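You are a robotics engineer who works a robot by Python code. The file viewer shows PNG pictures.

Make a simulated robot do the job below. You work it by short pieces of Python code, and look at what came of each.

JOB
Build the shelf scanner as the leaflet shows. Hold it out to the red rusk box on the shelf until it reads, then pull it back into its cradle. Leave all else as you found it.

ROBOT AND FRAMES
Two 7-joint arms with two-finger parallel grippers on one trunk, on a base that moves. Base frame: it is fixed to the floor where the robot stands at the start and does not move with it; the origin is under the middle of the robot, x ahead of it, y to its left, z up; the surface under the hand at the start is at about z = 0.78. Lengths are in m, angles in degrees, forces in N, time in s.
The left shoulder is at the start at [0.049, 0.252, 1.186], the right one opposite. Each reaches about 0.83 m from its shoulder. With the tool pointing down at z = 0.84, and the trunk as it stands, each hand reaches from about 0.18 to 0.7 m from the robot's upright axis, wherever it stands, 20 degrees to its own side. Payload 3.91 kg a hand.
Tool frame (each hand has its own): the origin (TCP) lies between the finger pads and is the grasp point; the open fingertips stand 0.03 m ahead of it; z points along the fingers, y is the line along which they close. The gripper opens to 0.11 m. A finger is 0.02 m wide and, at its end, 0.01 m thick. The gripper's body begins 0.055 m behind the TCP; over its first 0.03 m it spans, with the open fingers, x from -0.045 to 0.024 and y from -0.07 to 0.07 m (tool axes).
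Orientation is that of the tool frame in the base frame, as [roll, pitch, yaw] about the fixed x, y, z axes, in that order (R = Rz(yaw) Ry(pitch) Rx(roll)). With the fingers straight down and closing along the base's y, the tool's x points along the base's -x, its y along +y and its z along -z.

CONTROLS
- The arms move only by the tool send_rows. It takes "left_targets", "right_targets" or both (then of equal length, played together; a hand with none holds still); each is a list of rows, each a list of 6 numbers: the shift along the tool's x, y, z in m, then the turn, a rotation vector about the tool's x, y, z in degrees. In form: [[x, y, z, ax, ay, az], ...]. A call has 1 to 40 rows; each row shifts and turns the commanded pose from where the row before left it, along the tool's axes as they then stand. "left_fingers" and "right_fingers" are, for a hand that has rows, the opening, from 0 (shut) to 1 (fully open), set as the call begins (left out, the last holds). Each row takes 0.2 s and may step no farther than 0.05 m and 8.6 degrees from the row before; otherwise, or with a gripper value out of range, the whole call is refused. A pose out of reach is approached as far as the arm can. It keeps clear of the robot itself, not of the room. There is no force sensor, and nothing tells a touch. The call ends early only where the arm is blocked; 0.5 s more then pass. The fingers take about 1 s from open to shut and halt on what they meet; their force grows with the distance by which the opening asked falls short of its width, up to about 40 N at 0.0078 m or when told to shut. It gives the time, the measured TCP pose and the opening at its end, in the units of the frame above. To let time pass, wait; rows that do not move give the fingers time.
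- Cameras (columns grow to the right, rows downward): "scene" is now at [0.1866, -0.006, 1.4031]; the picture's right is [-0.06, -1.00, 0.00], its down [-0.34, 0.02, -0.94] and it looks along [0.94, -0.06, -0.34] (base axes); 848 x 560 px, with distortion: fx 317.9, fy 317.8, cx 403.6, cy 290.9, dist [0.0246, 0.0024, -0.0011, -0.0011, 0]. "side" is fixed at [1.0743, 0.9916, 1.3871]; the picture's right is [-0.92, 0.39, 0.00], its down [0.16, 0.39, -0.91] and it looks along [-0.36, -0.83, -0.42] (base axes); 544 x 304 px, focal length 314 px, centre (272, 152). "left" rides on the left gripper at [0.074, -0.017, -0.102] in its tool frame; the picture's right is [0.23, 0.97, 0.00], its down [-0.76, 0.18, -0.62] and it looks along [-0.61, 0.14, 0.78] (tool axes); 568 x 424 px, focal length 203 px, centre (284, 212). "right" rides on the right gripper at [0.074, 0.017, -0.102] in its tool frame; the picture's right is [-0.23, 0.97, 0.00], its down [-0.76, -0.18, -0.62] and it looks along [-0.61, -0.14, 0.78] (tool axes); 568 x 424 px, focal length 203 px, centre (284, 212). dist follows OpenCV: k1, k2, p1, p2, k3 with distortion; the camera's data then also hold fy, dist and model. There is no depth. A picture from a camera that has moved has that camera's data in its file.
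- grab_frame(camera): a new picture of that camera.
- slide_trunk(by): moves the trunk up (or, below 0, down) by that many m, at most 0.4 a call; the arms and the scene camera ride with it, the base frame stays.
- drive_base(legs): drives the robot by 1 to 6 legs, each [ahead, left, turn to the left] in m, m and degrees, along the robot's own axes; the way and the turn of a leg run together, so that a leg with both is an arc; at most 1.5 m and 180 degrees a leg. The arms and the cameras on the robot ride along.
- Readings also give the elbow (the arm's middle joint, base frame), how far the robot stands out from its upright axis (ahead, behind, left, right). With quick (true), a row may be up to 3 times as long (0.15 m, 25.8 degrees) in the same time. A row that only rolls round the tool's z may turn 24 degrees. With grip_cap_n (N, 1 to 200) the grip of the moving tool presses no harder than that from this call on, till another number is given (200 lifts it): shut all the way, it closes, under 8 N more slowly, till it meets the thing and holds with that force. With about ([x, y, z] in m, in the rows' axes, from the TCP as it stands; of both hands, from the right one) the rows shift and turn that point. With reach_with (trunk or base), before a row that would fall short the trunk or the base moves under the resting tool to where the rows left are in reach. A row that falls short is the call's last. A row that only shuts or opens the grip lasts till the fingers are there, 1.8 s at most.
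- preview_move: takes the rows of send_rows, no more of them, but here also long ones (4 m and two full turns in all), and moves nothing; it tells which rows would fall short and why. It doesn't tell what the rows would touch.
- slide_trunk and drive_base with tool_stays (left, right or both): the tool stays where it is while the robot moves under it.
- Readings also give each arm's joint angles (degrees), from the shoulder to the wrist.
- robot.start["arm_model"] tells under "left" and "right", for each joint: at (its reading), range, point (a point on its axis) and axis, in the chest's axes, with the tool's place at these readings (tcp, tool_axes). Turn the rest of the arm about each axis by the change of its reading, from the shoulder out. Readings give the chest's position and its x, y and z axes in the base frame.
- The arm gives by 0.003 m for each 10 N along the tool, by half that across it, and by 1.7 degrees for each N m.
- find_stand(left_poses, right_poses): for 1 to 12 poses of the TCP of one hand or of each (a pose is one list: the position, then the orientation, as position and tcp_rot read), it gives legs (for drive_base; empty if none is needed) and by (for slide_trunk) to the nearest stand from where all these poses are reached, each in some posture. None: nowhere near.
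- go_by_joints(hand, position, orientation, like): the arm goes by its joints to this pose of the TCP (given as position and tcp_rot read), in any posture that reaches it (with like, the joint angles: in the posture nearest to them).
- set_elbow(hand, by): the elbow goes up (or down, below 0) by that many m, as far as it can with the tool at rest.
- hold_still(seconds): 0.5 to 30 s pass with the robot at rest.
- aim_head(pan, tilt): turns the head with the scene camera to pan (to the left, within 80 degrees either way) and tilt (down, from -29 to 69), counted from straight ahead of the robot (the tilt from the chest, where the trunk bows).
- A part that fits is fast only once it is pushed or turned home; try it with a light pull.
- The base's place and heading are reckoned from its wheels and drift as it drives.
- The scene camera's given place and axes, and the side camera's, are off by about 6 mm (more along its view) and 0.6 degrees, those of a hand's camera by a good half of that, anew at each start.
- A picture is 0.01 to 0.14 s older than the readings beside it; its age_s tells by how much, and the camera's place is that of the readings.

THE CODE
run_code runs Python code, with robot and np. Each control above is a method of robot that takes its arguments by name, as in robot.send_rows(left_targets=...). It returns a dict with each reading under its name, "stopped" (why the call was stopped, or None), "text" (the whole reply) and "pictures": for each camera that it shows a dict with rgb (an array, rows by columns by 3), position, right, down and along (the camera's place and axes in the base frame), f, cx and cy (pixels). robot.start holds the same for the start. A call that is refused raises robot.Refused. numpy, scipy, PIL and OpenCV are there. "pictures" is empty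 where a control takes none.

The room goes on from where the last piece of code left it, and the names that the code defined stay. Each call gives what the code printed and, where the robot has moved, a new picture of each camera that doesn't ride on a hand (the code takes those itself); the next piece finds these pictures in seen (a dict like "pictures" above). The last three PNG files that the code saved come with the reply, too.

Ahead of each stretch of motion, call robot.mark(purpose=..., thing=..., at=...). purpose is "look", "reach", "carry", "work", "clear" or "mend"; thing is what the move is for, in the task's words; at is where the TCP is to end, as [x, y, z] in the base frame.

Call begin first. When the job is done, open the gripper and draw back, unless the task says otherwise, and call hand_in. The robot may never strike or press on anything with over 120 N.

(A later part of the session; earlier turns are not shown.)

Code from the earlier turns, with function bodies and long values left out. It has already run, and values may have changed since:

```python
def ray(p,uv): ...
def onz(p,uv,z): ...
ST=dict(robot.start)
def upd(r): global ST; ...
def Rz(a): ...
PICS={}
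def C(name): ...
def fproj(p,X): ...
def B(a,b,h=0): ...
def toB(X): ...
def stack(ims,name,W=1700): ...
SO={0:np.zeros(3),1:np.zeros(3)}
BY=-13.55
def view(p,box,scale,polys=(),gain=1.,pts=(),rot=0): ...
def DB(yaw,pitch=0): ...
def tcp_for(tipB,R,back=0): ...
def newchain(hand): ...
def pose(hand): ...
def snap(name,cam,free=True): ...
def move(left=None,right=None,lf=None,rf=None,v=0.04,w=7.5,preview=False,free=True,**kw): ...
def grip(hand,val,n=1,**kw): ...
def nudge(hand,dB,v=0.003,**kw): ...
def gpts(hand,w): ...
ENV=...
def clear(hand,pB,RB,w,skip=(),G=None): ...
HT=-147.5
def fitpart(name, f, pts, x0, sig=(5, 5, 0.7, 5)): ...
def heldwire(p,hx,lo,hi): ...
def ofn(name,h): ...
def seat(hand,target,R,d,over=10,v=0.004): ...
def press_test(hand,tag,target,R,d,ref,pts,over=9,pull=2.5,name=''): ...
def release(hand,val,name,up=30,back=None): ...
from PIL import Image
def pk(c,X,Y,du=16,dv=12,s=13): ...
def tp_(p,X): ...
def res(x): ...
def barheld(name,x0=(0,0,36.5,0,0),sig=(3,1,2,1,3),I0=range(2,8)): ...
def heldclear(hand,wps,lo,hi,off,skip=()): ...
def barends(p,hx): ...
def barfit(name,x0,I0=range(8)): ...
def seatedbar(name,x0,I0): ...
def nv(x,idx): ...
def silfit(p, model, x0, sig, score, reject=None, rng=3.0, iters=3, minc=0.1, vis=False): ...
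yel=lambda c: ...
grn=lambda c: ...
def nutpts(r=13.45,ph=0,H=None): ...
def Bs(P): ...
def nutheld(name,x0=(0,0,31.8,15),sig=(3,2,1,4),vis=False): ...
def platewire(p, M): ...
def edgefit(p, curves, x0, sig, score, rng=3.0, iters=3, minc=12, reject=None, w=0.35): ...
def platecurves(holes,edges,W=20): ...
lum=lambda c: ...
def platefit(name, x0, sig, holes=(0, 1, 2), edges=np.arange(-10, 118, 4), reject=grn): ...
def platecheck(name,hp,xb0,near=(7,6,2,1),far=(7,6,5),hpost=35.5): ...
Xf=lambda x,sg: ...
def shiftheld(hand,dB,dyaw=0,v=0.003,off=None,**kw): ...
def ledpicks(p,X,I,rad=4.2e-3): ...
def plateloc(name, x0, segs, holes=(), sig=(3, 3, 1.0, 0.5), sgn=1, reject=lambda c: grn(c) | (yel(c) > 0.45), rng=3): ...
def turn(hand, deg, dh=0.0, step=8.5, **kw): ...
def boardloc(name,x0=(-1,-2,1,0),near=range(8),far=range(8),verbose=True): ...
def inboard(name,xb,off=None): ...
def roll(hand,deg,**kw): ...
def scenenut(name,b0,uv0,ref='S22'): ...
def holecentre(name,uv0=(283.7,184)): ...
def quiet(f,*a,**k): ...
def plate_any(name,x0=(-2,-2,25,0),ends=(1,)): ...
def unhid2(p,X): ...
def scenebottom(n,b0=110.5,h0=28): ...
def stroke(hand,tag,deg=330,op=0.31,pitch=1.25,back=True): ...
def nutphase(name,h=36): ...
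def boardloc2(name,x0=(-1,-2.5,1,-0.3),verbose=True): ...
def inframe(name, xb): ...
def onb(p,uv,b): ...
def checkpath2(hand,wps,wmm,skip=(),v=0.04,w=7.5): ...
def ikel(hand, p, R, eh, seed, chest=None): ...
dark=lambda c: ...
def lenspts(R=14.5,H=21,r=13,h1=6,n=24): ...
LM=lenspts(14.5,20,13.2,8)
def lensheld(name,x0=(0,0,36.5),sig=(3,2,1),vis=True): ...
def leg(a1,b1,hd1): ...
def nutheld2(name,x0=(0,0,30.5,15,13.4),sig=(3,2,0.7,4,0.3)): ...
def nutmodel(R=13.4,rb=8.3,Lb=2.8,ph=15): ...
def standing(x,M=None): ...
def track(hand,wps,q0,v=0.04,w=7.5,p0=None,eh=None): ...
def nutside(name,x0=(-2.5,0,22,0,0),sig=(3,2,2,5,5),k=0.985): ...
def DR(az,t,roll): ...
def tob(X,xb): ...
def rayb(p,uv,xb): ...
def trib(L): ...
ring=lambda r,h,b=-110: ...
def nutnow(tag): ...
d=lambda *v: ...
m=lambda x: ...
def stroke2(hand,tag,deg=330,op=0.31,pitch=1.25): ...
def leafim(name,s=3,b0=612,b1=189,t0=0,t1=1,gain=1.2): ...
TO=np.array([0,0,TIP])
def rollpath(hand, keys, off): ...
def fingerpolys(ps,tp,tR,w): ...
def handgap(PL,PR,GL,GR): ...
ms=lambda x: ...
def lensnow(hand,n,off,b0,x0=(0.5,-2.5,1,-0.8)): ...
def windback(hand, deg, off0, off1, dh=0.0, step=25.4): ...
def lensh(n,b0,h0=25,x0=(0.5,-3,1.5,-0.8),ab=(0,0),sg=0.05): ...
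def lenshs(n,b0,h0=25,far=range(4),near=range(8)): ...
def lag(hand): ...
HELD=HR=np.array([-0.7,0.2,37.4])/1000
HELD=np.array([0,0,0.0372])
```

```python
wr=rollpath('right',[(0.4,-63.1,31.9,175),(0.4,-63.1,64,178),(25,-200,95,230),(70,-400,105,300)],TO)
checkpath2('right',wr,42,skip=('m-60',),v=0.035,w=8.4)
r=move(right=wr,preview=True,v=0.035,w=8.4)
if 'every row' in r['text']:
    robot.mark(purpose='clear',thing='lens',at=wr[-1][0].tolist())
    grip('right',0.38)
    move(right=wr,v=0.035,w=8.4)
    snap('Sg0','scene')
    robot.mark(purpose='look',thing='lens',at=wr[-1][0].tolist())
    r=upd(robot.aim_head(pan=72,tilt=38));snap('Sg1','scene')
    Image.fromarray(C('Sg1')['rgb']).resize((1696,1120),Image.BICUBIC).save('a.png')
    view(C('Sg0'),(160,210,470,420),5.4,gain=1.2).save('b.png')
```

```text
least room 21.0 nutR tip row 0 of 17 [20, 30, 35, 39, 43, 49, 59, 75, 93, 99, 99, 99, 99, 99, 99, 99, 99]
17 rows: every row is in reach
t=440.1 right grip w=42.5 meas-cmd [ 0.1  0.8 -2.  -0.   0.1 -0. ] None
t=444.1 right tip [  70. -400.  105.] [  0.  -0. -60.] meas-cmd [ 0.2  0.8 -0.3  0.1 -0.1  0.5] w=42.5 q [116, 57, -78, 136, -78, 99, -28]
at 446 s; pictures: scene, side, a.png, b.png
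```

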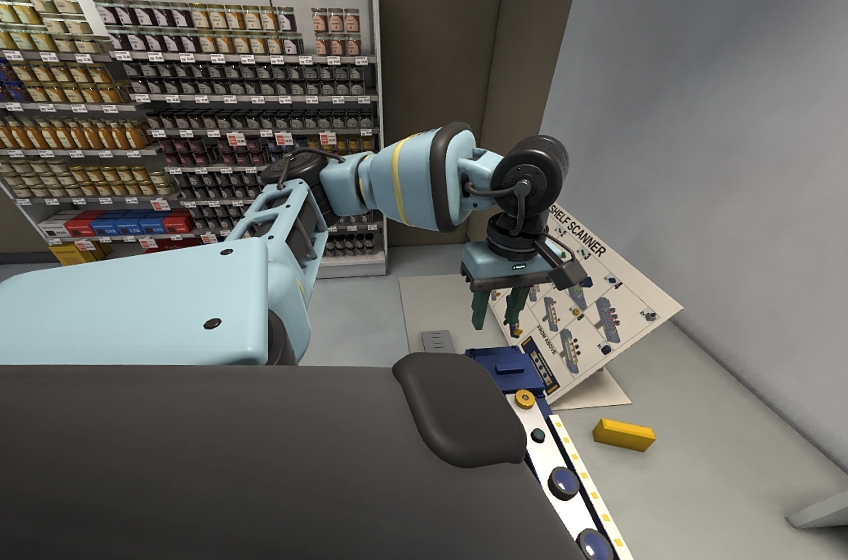

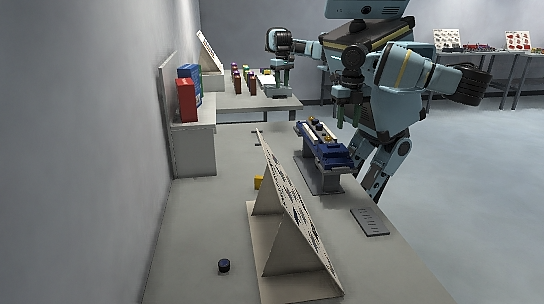

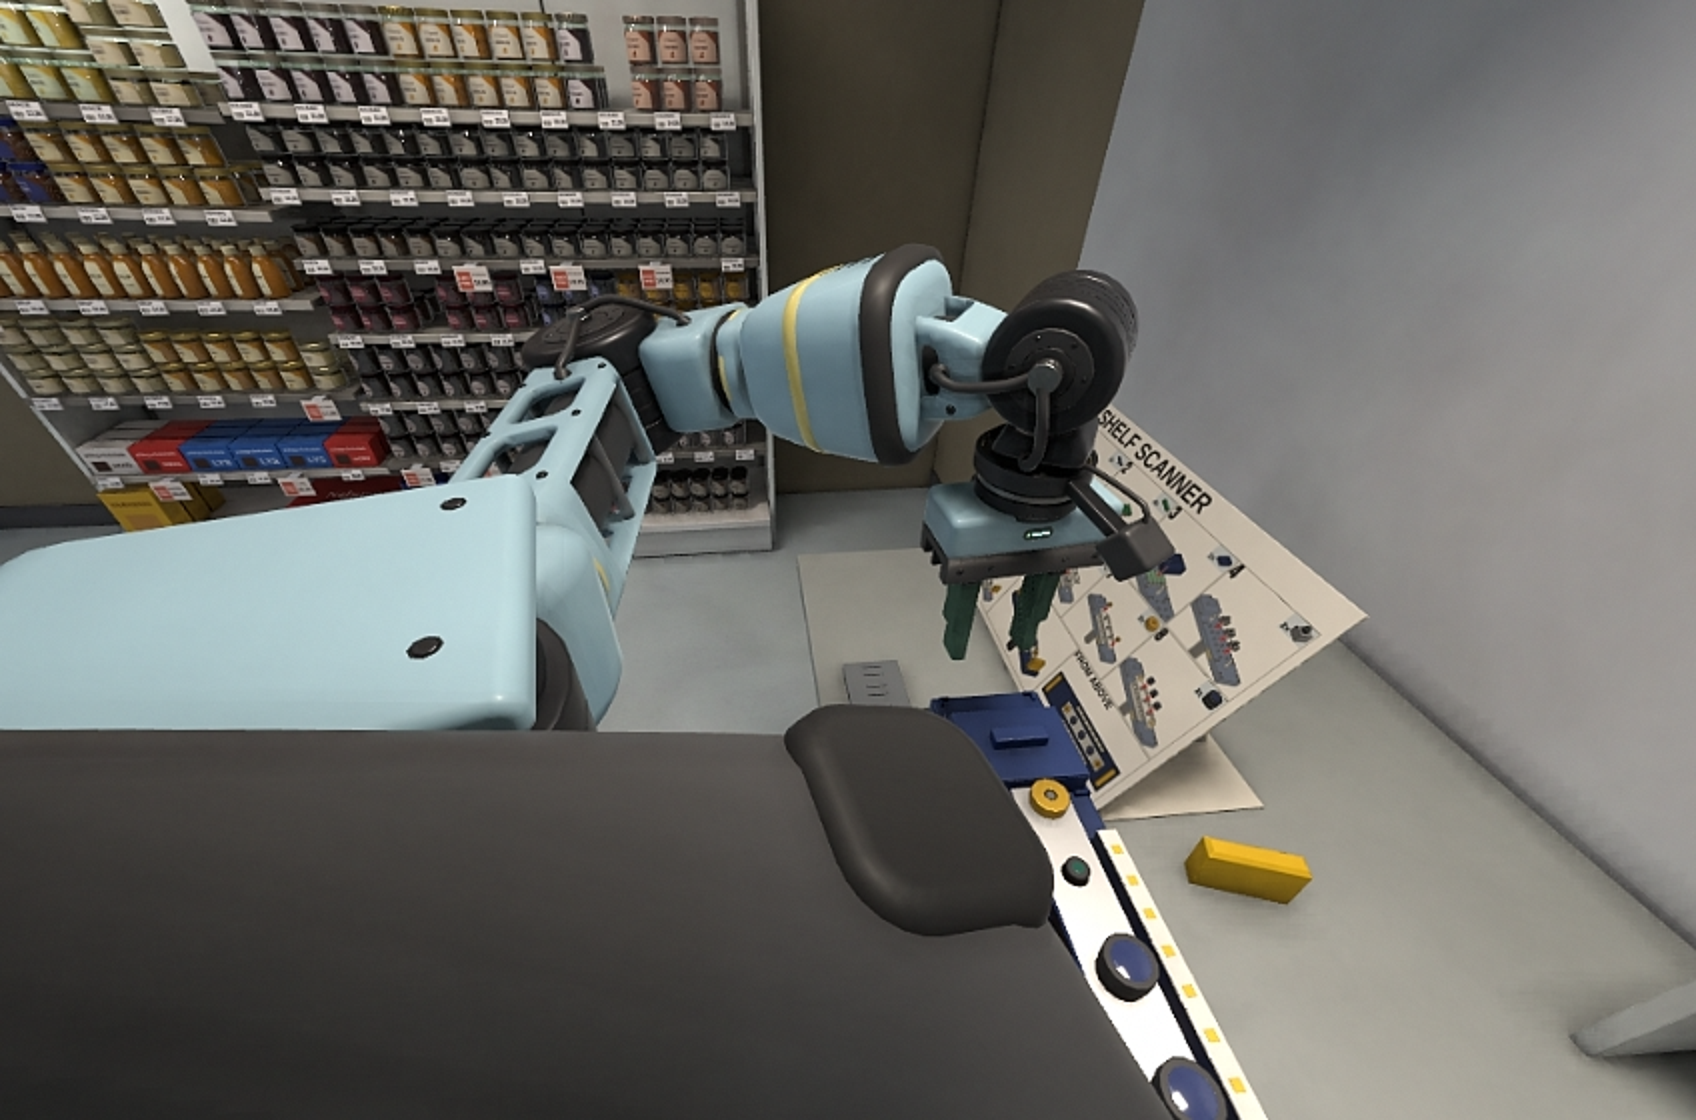

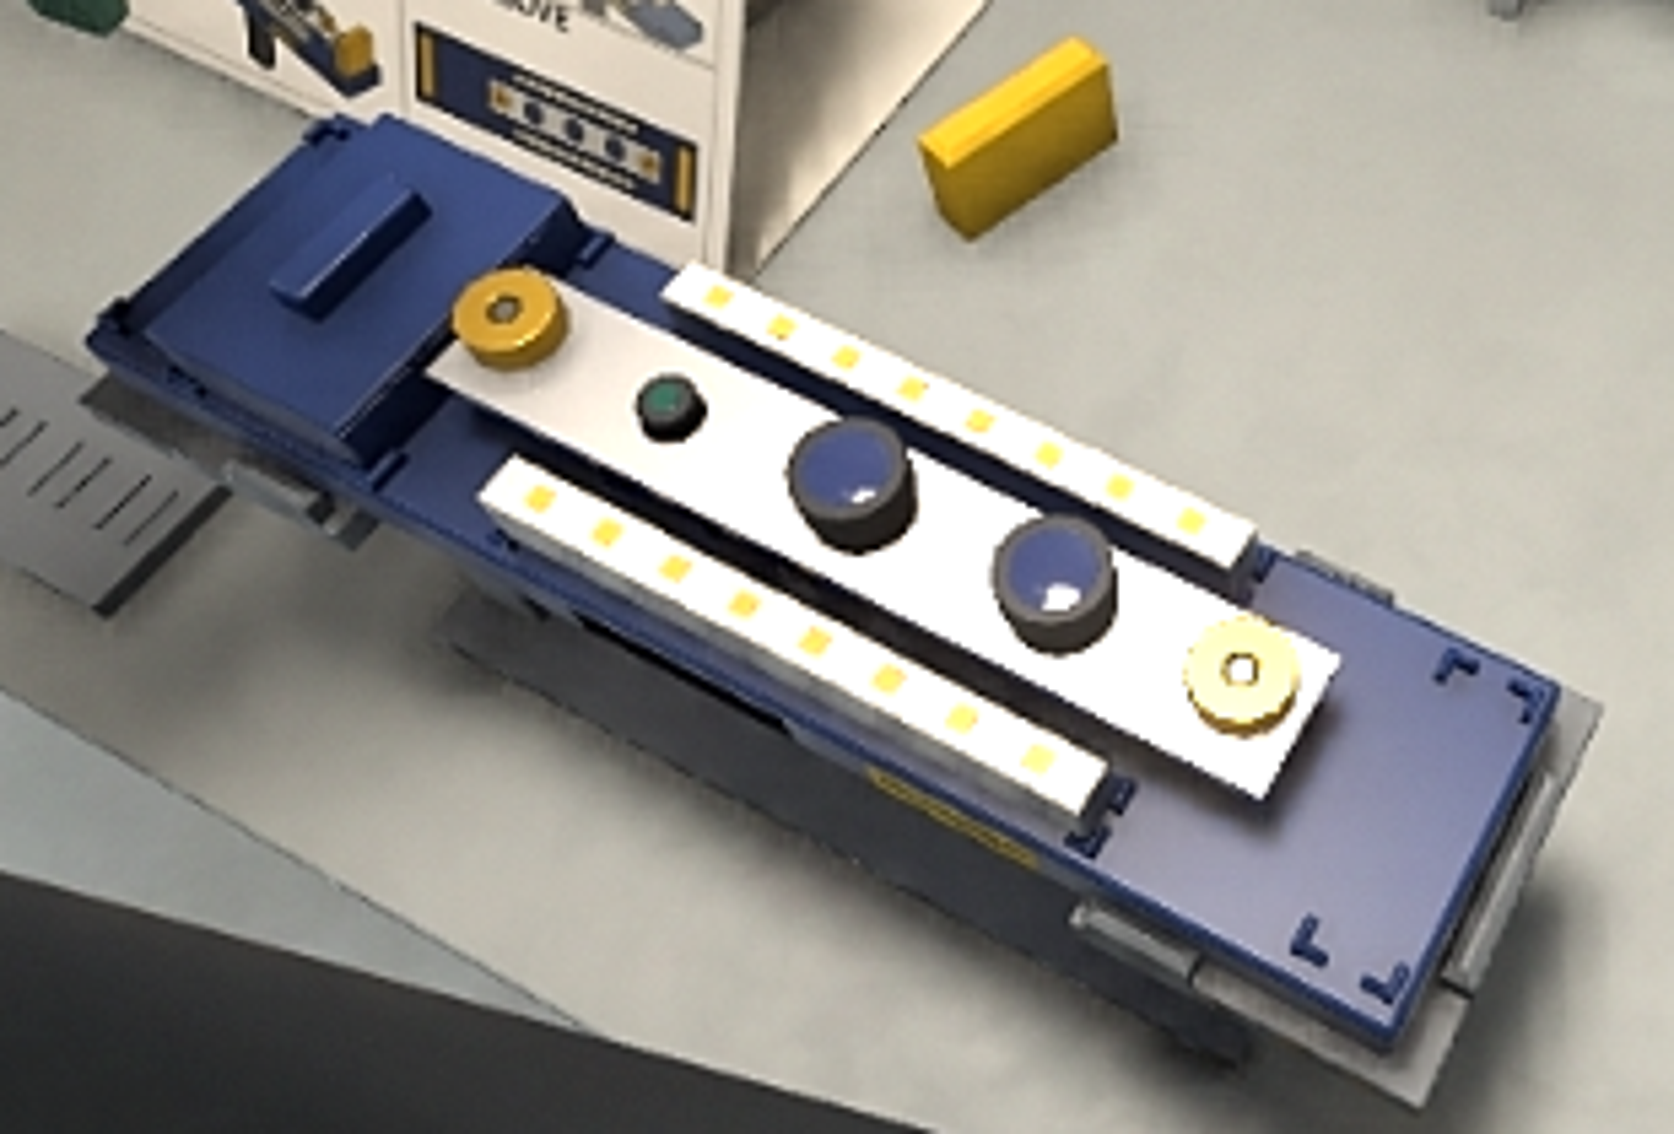

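```python
p=C('Sg1')
for nm,uv in(('shop shelf corner',(386,275)),('shop shelf front',(322,278)),('shop left',(60,268)),('brown wall',(390,247)),('brown corner',(466,242)),('brown side',(478,262))):
    print(nm,np.round(toB(onz(p,uv,0.0))))
print('table corner',np.round(toB(onz(p,(399,277),B(0,0,HT)[2]))),np.round(toB(onz(p,(460,275),B(0,0,HT)[2]))))
print('leaflet corner',np.round(onb(p,(683,308),189)))
snap('Dg1','side');ps=C('Dg1')
x3=silfit(ps,lambda x:Bs(LM+x),(380,480,HT),(30,30,0.05),dark,None,minc=0.25,rng=4,iters=4)
print('side cam',np.round(toB(ps['position'])))
print(ENV['leaflet'])
Image.fromarray(ps['rgb']).resize((1632,912),Image.BICUBIC).save('a.png')
print(ST['stands out'],toB(ST['left_elbow']),toB(ST['right_elbow']))
```

```text
shop shelf corner [-116. 1799. -929.]
shop shelf front [-584. 1807. -929.]
shop left [-2478.  2116.  -929.]
brown wall [ -56. 2203. -929.]
brown corner [ 606. 2222. -929.]
brown side [ 617. 1902. -929.]
table corner [-126.  677. -147.] [  69.  668. -147.]
leaflet corner [266. 189. 113.]
sil [ 385.07  481.35 -147.5 ] 30 rms 0.4
side cam [ 360. 1091.  457.]
(array([187, 400, -15]), array([  2, 213, 149]), array([[ 0.8755,  0.    ,  0.4833],
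       [ 0.    ,  1.    ,  0.    ],
       [-0.4833,  0.    ,  0.8755]]))
[0.424, 0.28, 0.645, 0.582] [-292.0534  333.3824  259.2329] [  56.3774 -702.7384  269.2329]
at 446 s; pictures: a.png
```

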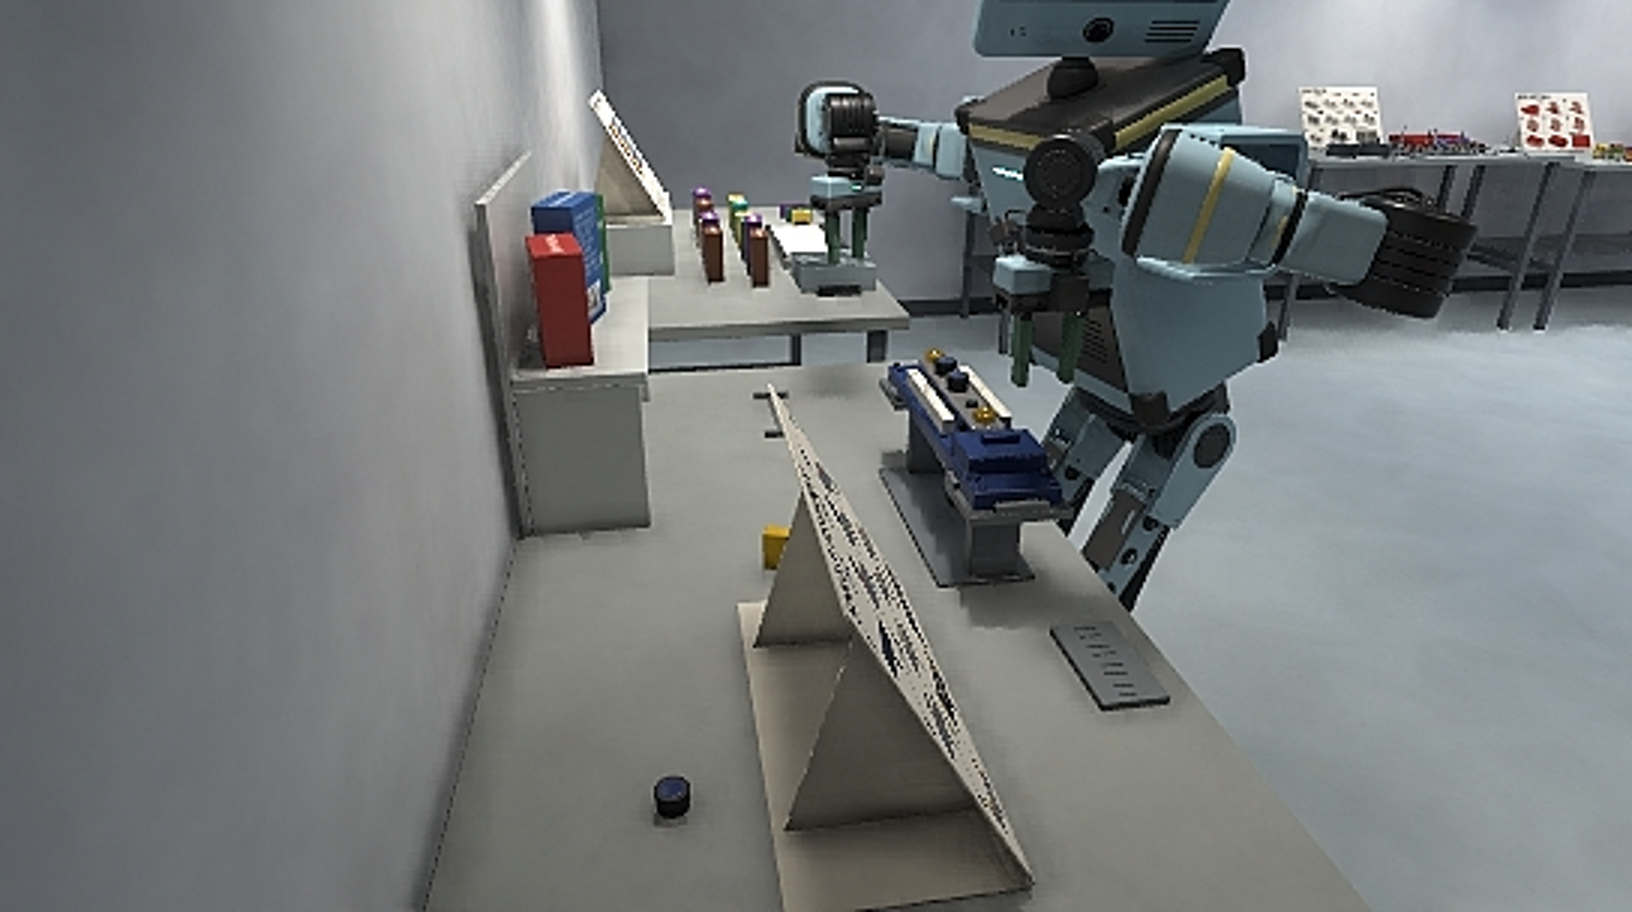

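```python
print(robot.start['stands out']);print(robot.start['text'][:1800])
cands=[]
for n,q in PICS.items():
    if q['cam'] not in('left','right'): continue
    p=C(n);st=q.get('stand',0)
    X=B(-310,-250,-850) if st==2 else (B(-350,-130,-850) if st==1 else np.array([0,0,0.08]))
    if (X-p['position'])@p['along']<0.1: continue
    uv=fproj(p,X)[0]
    if 60<uv[0]<508 and 40<uv[1]<250: cands.append((n,st,np.round(uv).tolist(),np.round(toB(p['position'])).tolist()))
for c_ in cands: print(c_)
```

```text
[0.422, 0.28, 0.406, 0.503]
clock: 0.0
left_position: [0.2935, 0.0613, 1.3016]
left_tcp_rot: [-179.9, 0.0, 180.0]
left_grip_width: 0.1098
left_joint angles: [141.2, 19.5, -64.5, 105.7, -50.2, 112.1, -79.0]
left_elbow: [0.3211, 0.335, 1.357]
right_position: [0.3705, -0.2226, 1.2543]
right_tcp_rot: [180.0, -0.1, 180.0]
right_grip_width: 0.1101
right_joint angles: [8.2, 145.6, 39.2, 111.1, -35.1, 82.6, -135.9]
right_elbow: [0.1359, -0.4269, 1.4579]
trunk travel left (down, up): [-0.445, 0.07]
robot x, y, heading: [-0.0006, 0.0001, 0.1]
stands out: [0.422, 0.28, 0.406, 0.503]
chest position: [0.0314, -0.0002, 1.1938]
chest axes: [[0.931, 0.0, -0.365], [0.0, 1.0, 0.0], [0.365, 0.0, 0.931]]
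head pan, tilt: [-3.4, 20.1]
('Lc3', 1, [386.0, 61.0], [52.0, -79.0, 151.0])
('Lf1', 1, [363.0, 234.0], [23.0, 314.0, 31.0])
('Lf2', 1, [369.0, 244.0], [40.0, 281.0, 4.0])
('Lf3', 1, [370.0, 246.0], [45.0, 273.0, -2.0])
('Lf4', 1, [366.0, 238.0], [26.0, 309.0, 26.0])
('Lt0', 1, [326.0, 159.0], [43.0, 184.0, 156.0])
('Lt1', 1, [326.0, 160.0], [46.0, 184.0, 145.0])
('Lt2', 1, [326.0, 160.0], [45.0, 186.0, 156.0])
('Lt3', 1, [326.0, 162.0], [44.0, 186.0, 153.0])
('Lt4', 1, [326.0, 160.0], [45.0, 186.0, 156.0])
('Lt5', 1, [326.0, 160.0], [45.0, 184.0, 147.0])
('Lt6', 1, [326.0, 161.0], [45.0, 184.0, 146.0])
('Lt7', 1, [326.0, 160.0], [45.0, 184.0, 150.0])
('Lup', 1, [327.0, 162.0], [46.0, 183.0, 146.0])
('Luq', 1, [326.0, 160.0], [45.0, 183.0, 149.0])
('Lv0', 1, [325.0, 163.0], [65.0, 185.0, 146.0])
('Lv1', 1, [325.0, 163.0], [65.0, 184.0, 150.0])
('Lw0', 1, [325.0, 163.0], [65.0, 185.0, 156.0])
('Lw1', 1, [325.0, 164.0], [64.0, 185.0, 152.0])
('Lw2', 1, [326.0, 161.0], [45.0, 184.0, 153.0])
('Ld0', 1, [409.0, 170.0], [33.0, 524.0, 43.0])
('Ld1', 1, [412.0, 173.0], [33.0, 526.0, 10.0])
('Ld2', 1, [324.0, 163.0], [73.0, 185.0, 181.0])
('Ld3', 1, [324.0, 165.0], [74.0, 183.0, 167.0])
('Ld4', 1, [324.0, 165.0], [74.0, 184.0, 164.0])
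('Ld5', 1, [324.0, 166.0], [73.0, 184.0, 164.0])
('Ld6', 1, [324.0, 165.0], [74.0, 184.0, 164.0])
('Lm0', 1, [328.0, 183.0], [211.0, -59.0, 26.0])
('Lm1', 1, [329.0, 187.0], [211.0, -59.0, -6.0])
('Lm2', 1, [294.0, 158.0], [75.0, 18.0, 158.0])
('Lm3', 1, [293.0, 158.0], [75.0, 15.0, 155.0])
('Lm4', 1, [293.0, 159.0], [75.0, 17.0, 149.0])
('Lm5p', 1, [293.0, 160.0], [74.0, 16.0, 146.0])
('Lm5q', 1, [294.0, 159.0], [75.0, 15.0, 147.0])
('Lm6', 1, [294.0, 159.0], [74.0, 15.0, 150.0])
('Lm7', 1, [293.0, 160.0], [74.0, 16.0, 146.0])
('Ln0', 1, [310.0, 208.0], [318.0, 50.0, 26.0])
('Ln1', 1, [307.0, 212.0], [318.0, 50.0, -4.0])
('Ln2', 1, [304.0, 161.0], [74.0, 77.0, 152.0])
('Ln3p', 1, [304.0, 162.0], [75.0, 76.0, 145.0])
('Rm0', 1, [138.0, 121.0], [310.0, -347.0, 86.0])
('Rm1', 1, [121.0, 131.0], [344.0, -360.0, 13.0])
('Rm2', 1, [119.0, 135.0], [343.0, -360.0, -16.0])
('Rm3', 1, [316.0, 150.0], [72.0, -72.0, 147.0])
('Rm4', 1, [315.0, 151.0], [71.0, -74.0, 141.0])
('Rm5p', 1, [316.0, 151.0], [70.0, -74.0, 137.0])
('Lb3', 1, [370.0, 57.0], [-18.0, -76.0, 157.0])
('Lb4', 1, [370.0, 56.0], [-20.0, -76.0, 150.0])
('Lb5', 1, [370.0, 56.0], [-20.0, -77.0, 146.0])
('Lc4', 1, [388.0, 61.0], [52.0, -79.0, 143.0])
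('Lu0', 1, [273.0, 201.0], [291.0, -132.0, 37.0])
('Lu1', 1, [273.0, 206.0], [290.0, -133.0, -10.0])
('Lu2', 1, [273.0, 206.0], [290.0, -132.0, -10.0])
('Lu3', 1, [301.0, 186.0], [135.0, 307.0, 199.0])
('Rp2', 1, [108.0, 47.0], [205.0, -269.0, -14.0])
('Rp3', 1, [108.0, 47.0], [205.0, -268.0, -16.0])
('Rp4', 1, [116.0, 47.0], [204.0, -269.0, 20.0])
('Rp5', 1, [224.0, 130.0], [14.0, 99.0, 163.0])
('Rp6', 1, [224.0, 130.0], [13.0, 98.0, 159.0])
('Rp7', 1, [224.0, 131.0], [13.0, 98.0, 148.0])
('Rp8', 1, [224.0, 131.0], [13.0, 98.0, 148.0])
('Rp9', 1, [223.0, 131.0], [12.0, 97.0, 149.0])
('Lu4', 1, [208.0, 124.0], [-7.0, 185.0, 181.0])
('Lu5', 1, [207.0, 124.0], [-8.0, 183.0, 170.0])
('Lu6', 1, [206.0, 125.0], [-8.0, 182.0, 169.0])
('Lu7', 1, [324.0, 157.0], [74.0, 115.0, 167.0])
('Lu9', 1, [179.0, 54.0], [-52.0, 164.0, 164.0])
('Lu10', 1, [198.0, 113.0], [-16.0, 183.0, 165.0])
('Lu11', 1, [199.0, 113.0], [-17.0, 183.0, 168.0])
('Lu13', 1, [178.0, 56.0], [-51.0, 166.0, 166.0])
('Lu14', 1, [199.0, 114.0], [-17.0, 183.0, 165.0])
('Lv1a', 1, [179.0, 55.0], [-51.0, 166.0, 164.0])
('Lv1b', 1, [200.0, 114.0], [-15.0, 183.0, 165.0])
('Lv2a', 1, [179.0, 55.0], [-51.0, 165.0, 163.0])
('Lv2b', 1, [199.0, 113.0], [-16.0, 182.0, 162.0])
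('Lv3m', 1, [390.0, 56.0], [34.0, 40.0, 162.0])
('Lv3a', 1, [177.0, 55.0], [-50.0, 166.0, 162.0])
('Lv5a', 1, [391.0, 48.0], [29.0, 39.0, 163.0])
('Le0', 1, [177.0, 147.0], [147.0, 201.0, 49.0])
('Le1', 1, [172.0, 152.0], [147.0, 202.0, -6.0])
('Le2', 1, [191.0, 140.0], [134.0, 212.0, 179.0])
('Le3', 2, [190.0, 139.0], [94.0, 182.0, 180.0])
('Rn6', 2, [371.0, 147.0], [350.0, -652.0, 3.0])
('Rn7', 2, [364.0, 155.0], [352.0, -644.0, -27.0])
('Rn8', 2, [365.0, 156.0], [351.0, -641.0, -41.0])
('Rn9', 2, [364.0, 155.0], [352.0, -642.0, -27.0])
('Rn17', 2, [368.0, 76.0], [34.0, -177.0, 156.0])
('Rk2a', 2, [368.0, 76.0], [34.0, -178.0, 155.0])
('Rk3a', 2, [368.0, 76.0], [33.0, -178.0, 154.0])
('Rk4a', 2, [368.0, 77.0], [34.0, -178.0, 152.0])
('Rk5a', 2, [220.0, 112.0], [3.0, -41.0, 151.0])
('Rk5b', 2, [260.0, 146.0], [48.0, -59.0, 152.0])
('Rk5c', 2, [294.0, 151.0], [68.0, -90.0, 151.0])
('Rk5d', 2, [317.0, 145.0], [73.0, -114.0, 152.0])
('Rk5e', 2, [356.0, 108.0], [54.0, -162.0, 150.0])
('Rk5f', 2, [368.0, 78.0], [35.0, -177.0, 151.0])
('Le4', 2, [190.0, 139.0], [94.0, 182.0, 180.0])
('Le5', 2, [214.0, 123.0], [-10.0, 75.0, 183.0])
('Le6', 2, [214.0, 124.0], [-9.0, 76.0, 176.0])
('Le7', 2, [213.0, 124.0], [-9.0, 75.0, 171.0])
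('Le8', 2, [213.0, 124.0], [-10.0, 75.0, 171.0])
('Le9', 2, [323.0, 153.0], [79.0, 7.0, 170.0])
('Le11', 2, [186.0, 53.0], [-58.0, 51.0, 170.0])
('Le12', 2, [213.0, 123.0], [-9.0, 73.0, 168.0])
('Le13', 2, [185.0, 52.0], [-56.0, 49.0, 167.0])
('Le14', 2, [213.0, 123.0], [-9.0, 73.0, 167.0])
('Le15_0', 2, [346.0, 134.0], [76.0, -19.0, 165.0])
('Le15_2', 2, [184.0, 52.0], [-56.0, 49.0, 165.0])
('Le16', 2, [213.0, 123.0], [-9.0, 73.0, 166.0])
('Le17_0', 2, [346.0, 135.0], [75.0, -19.0, 165.0])
('Rf4', 2, [377.0, 63.0], [35.0, -127.0, 159.0])
('Rf6a', 2, [377.0, 62.0], [35.0, -127.0, 156.0])
('Rf7a', 2, [378.0, 62.0], [33.0, -126.0, 155.0])
('Rf8', 2, [255.0, 149.0], [38.0, -1.0, 155.0])
('Rf9', 2, [343.0, 131.0], [70.0, -82.0, 155.0])
at 446 s; pictures: none, as the robot has not moved
```

```python
def here():
    x,y,h=ST['robot x, y, heading'];q=toB(np.array([x,y,0]));return np.array([q[0],q[1],h-BY])
def legs(pts):
    out=[];cur=here()
    for t in pts:
        t=np.array(t,float);th=t[2]-cur[2];v=Rz(-cur[2]-th/2)[:2,:2]@(t[:2]-cur[:2])/1000;k=np.radians(th)/2;v=v*(k/np.sin(k) if abs(k)>1e-4 else 1)
        out.append([float(v[0]),float(v[1]),float(th)]);cur=t
    return out
def simlegs(L,n=12):
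    cur=here();P=[cur.copy()]
    for f,l,th in L:
        for i in range(n):
            cur[:2]+=Rz(cur[2]+th/n/2)[:2,:2]@np.array([f,l])*1000/n;cur[2]+=th/n;P.append(cur.copy())
    return np.array(P)
def ride(P,wmm={'left':42,'right':42},skip=()):
    s0=here();out={}
    for hand in('left','right'):
        p,R=pose(hand);G=gpts(hand,wmm[hand]);el=toB(ST[hand+'_elbow']);o=[]
        for s in P:
            Q=Rz(s[2]-s0[2]);f=lambda X:Q@(X-np.r_[s0[:2],0])+np.r_[s[:2],0]
            c=clear(hand,f(toB(p)),Q@Rz(-BY)@R,wmm[hand],skip,G);o.append((c[0],c[1],f(toB(p)),f(el)))
        i=int(np.argmin([x[0] for x in o]));print(hand,'least',round(o[i][0]),o[i][1],'at',np.round(P[i]),'end tcp',np.round(o[-1][2]),'elbow max a',round(max(x[3][0] for x in o)))
    print('axis to table corner leg',round(np.min(np.hypot(P[:,0]+70,P[:,1]-620))))
ENV['lensR']=(np.array([0,-60,32.]),np.array([14.5,14.5,11]),np.eye(3))
LA=legs([(-620,350,-5),(-520,1080,-55)]);print(here(),np.round(LA,3));P=simlegs(LA);print(np.round(P[::4]));ride(P)
```

```text
[-306.7062 -250.9808   12.0224] [[ -0.277   0.621 -17.022]
 [ -0.287   0.704 -50.   ]]
[[-307. -251.   12.]
 [-431.  -61.    6.]
 [-536.  140.    1.]
 [-620.  350.   -5.]
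 [-659.  600.  -22.]
 [-625.  850.  -38.]
 [-520. 1080.  -55.]]
left least 70 rib at [-307. -251.   12.] end tcp [  0. 995. 134.] elbow max a 24
right least 99 table at [-307. -251.   12.] end tcp [-510.  675.  134.] elbow max a 56
axis to table corner leg 589
at 446 s; pictures: none, as the robot has not moved
```

```python
LA=legs([(-520,1060,-55)]);P=simlegs(LA,24);print(np.round(LA,3),np.round(P[::4]));ride(P)
robot.mark(purpose='reach',thing='lens',at=tcp_for((385,481,HT+7.5),DB(0)).tolist())
r=upd(robot.aim_head(pan=30,tilt=44))
r=upd(robot.drive_base(legs=LA));print(r['stopped'],r['clock'],here())
STAND=3;SO[STAND]=np.zeros(3);newchain('left');newchain('right')
snap('Sg2','scene');snap('Lg2','left');snap('Rg2','right')
Image.fromarray(C('Sg2')['rgb']).resize((1696,1120),Image.BICUBIC).save('a.png')
stack([view(C('Lg2'),(0,0,568,424),1.48,gain=1.2),view(C('Rg2'),(0,0,568,424),1.48,gain=1.2)],'b.png')
```

```text
[[ -0.719   1.21  -67.022]] [[-307. -251.   12.]
 [-448.  -64.    1.]
 [-551.  146.  -10.]
 [-611.  372.  -21.]
 [-626.  606.  -33.]
 [-595.  838.  -44.]
 [-520. 1060.  -55.]]
left least 70 rib at [-307. -251.   12.] end tcp [  0. 975. 134.] elbow max a 24
right least 99 table at [-307. -251.   12.] end tcp [-510.  655.  134.] elbow max a 56
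axis to table corner leg 554
None 458.4 [-512.9562 1072.4932  -53.6776]
at 458 s; pictures: scene, side, a.png, b.png
```

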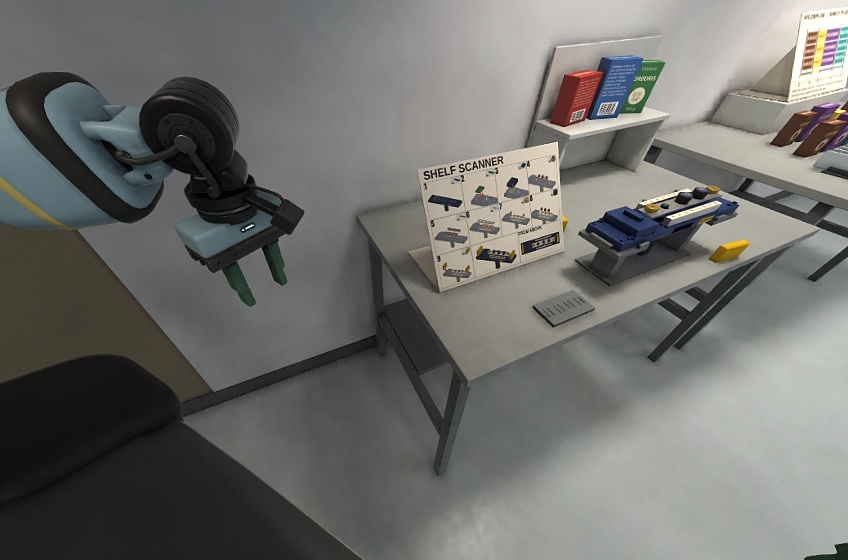

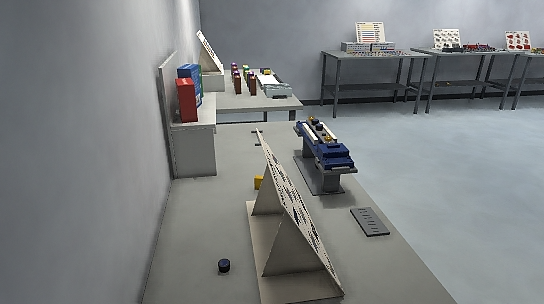

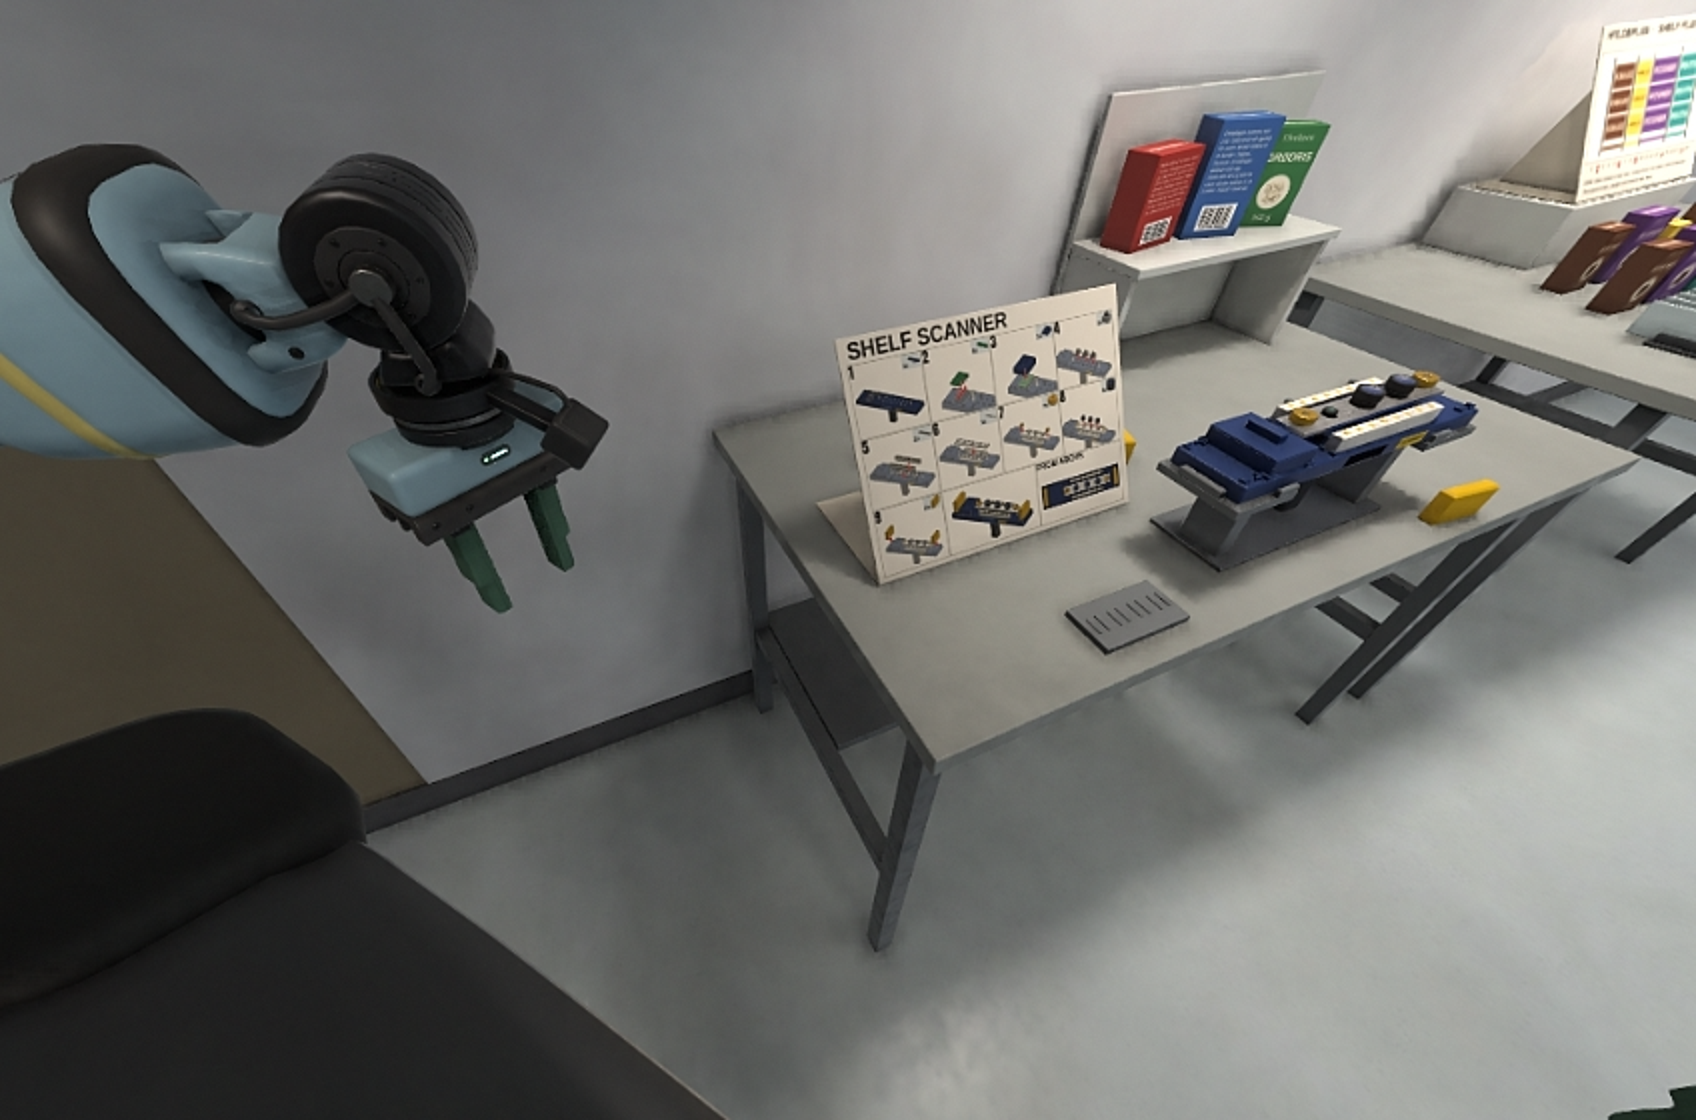

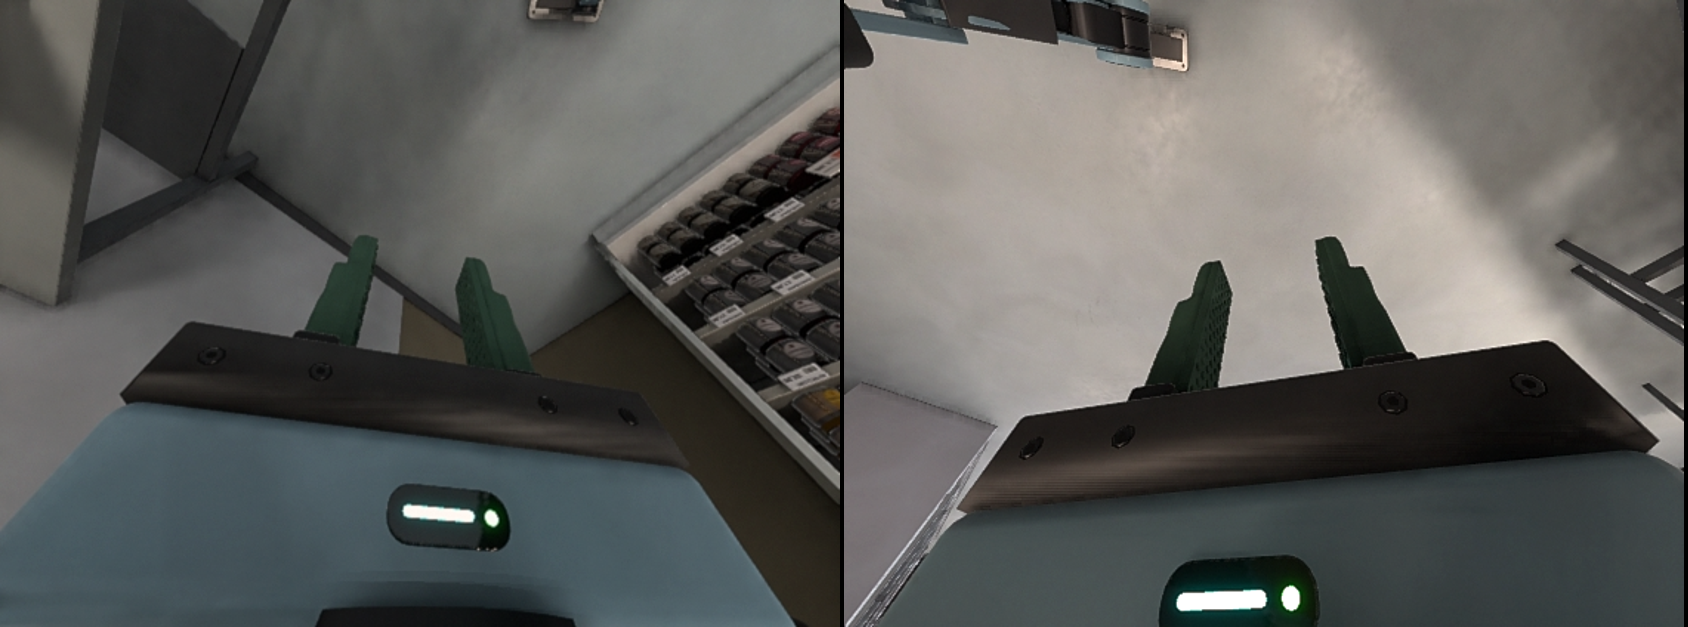

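```python
p=C('Sg2');zt=B(0,0,HT)[2]
for nm,uv,z in(('front-left corner',(468,381.5),zt),('back-left corner',(356,216.5),zt),('front-right',(817.5,231),zt),('leaflet bl',(440,292),zt),('leaflet br',(565,253),zt),('leg foot',(439,476),0),('back leg foot',(382,356),0),('wall floor',(214,404),0),('leaflet tl',(417.5,169),B(0,0,115)[2]),('leaflet tr',(557.5,142),B(0,0,115)[2])):
    print(nm,np.round(toB(onz(p,uv,z))))
s=here()
def rel(X): return np.round(Rz(-s[2])@(toB(X)-np.r_[s[:2],0]))
pr=C('Rg2');pl_=C('Lg2')
print('right foot',[rel(onz(pr,(u/1.48,v/1.48),0.02)) for u,v in((1188-844,30),(1188-844,71))])
print('left foot',[rel(onz(pl_,(u/1.48,v/1.48),0.02)) for u,v in((529,19),(598,23))])
print(ST['stands out'])
```

```text
front-left corner [-122.  701. -147.]
back-left corner [ 566.  714. -147.]
front-right [-105. -568. -147.]
leaflet bl [ 127.  629. -147.]
leaflet br [ 124.  211. -147.]
leg foot [ -79.  670. -929.]
back leg foot [ 514.  674. -929.]
wall floor [ 581. 1442. -929.]
leaflet tl [280. 630. 115.]
leaflet tr [280. 212. 115.]
right foot [array([ 104.,  -76., -909.]), array([  98., -165., -909.])]
left foot [array([  92.,  165., -909.]), array([-100.,  153., -909.])]
[0.424, 0.28, 0.645, 0.582]
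at 458 s; pictures: none, as the robot has not moved
```

```python
def relf(X): return Rz(-s[2])@(toB(X)-np.r_[s[:2],0])
o=relf(pr['position']);print(np.round(o))
view(pr,(0,0,284,100),6,gain=1.6).save('a.png')
for uv in((190,43),(207,36),(207,10),(172,36)):
    v=Rz(-s[2]-BY)@ray(pr,uv)[0];print(uv,[np.round(o+v*(h-o[2])/v[2]) for h in(-400,-480,-560)])
```

```text
[ 329. -148.  229.]
(190, 43) [array([ 101., -157., -400.]), array([  72., -158., -480.]), array([  43., -159., -560.])]
(207, 36) [array([ 143., -140., -400.]), array([ 120., -139., -480.]), array([  96., -138., -560.])]
(207, 10) [array([ 150.,  -96., -400.]), array([ 127.,  -90., -480.]), array([ 105.,  -83., -560.])]
(172, 36) [array([  61., -147., -400.]), array([  27., -147., -480.]), array([  -7., -147., -560.])]
at 458 s; pictures: a.png
```

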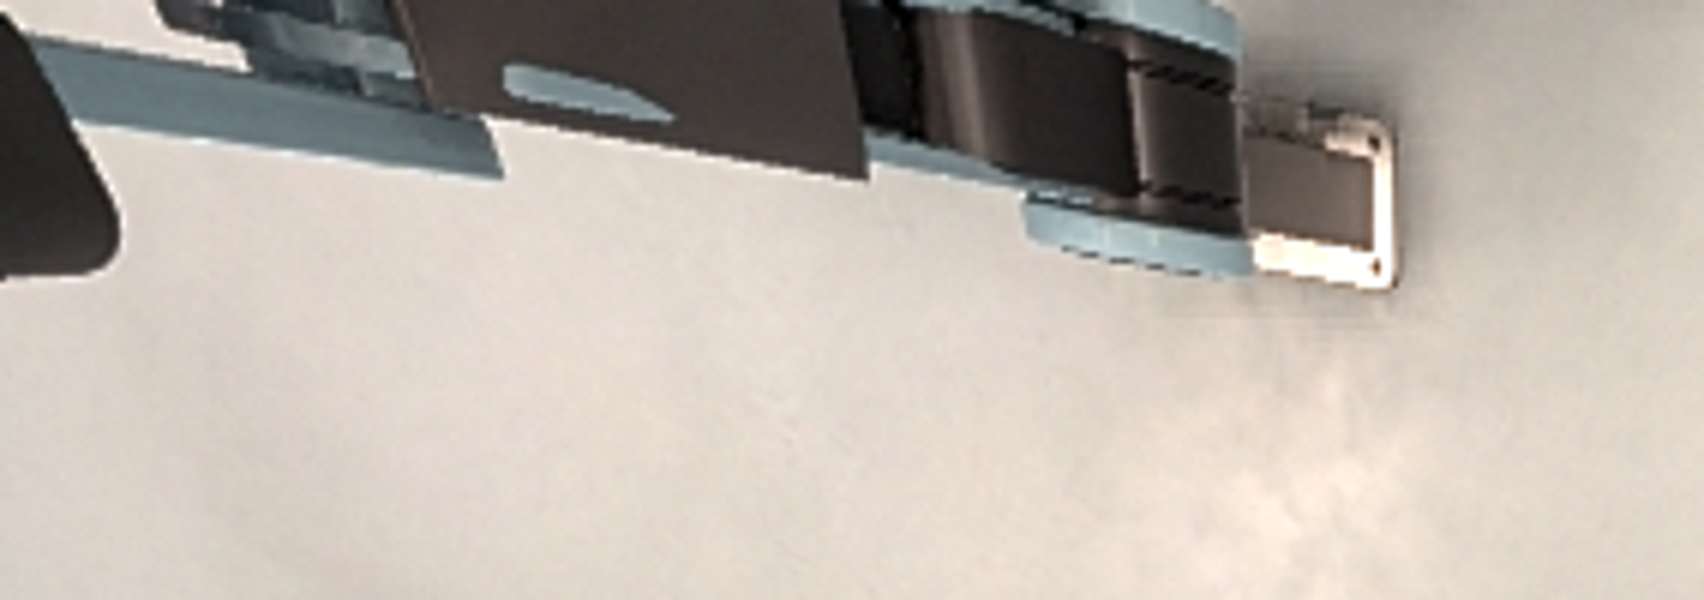

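```python
ENV0=dict(ENV)
def shiftenv(da,db):
    for k,v in ENV0.items(): ENV[k]=(np.array(v[0],float)+[da,db,0],v[1],v[2])
shiftenv(8,21)
LB=legs([(-150,935,-70)]);P=simlegs(LB,16);print(np.round(LB,3));ride(P)
r=upd(robot.drive_base(legs=LB));print(r['stopped'],r['clock'],here())
STAND=4;SO[STAND]=np.zeros(3);newchain('left');newchain('right')
snap('Sg3','scene');snap('Lg3','left');snap('Dg3','side')
Image.fromarray(C('Sg3')['rgb']).resize((1696,1120),Image.BICUBIC).save('a.png')
view(C('Lg3'),(0,0,568,424),2,gain=1.2).save('b.png')
```

```text
[[  0.294   0.256 -16.322]]
left least 82 leaflet at [-150.  935.  -70.] end tcp [334. 722. 133.] elbow max a 435
right least 99 table at [-513. 1072.  -54.] end tcp [-241.  543.  134.] elbow max a -541
axis to table corner leg 325
stopped in leg 1: the robot was blocked (the scanner: something stands in the base's way); the commanded pose is now the measured one 465.4 [-170.6574  946.9206  -68.7776]
at 465 s; pictures: scene, side, a.png, b.png
```

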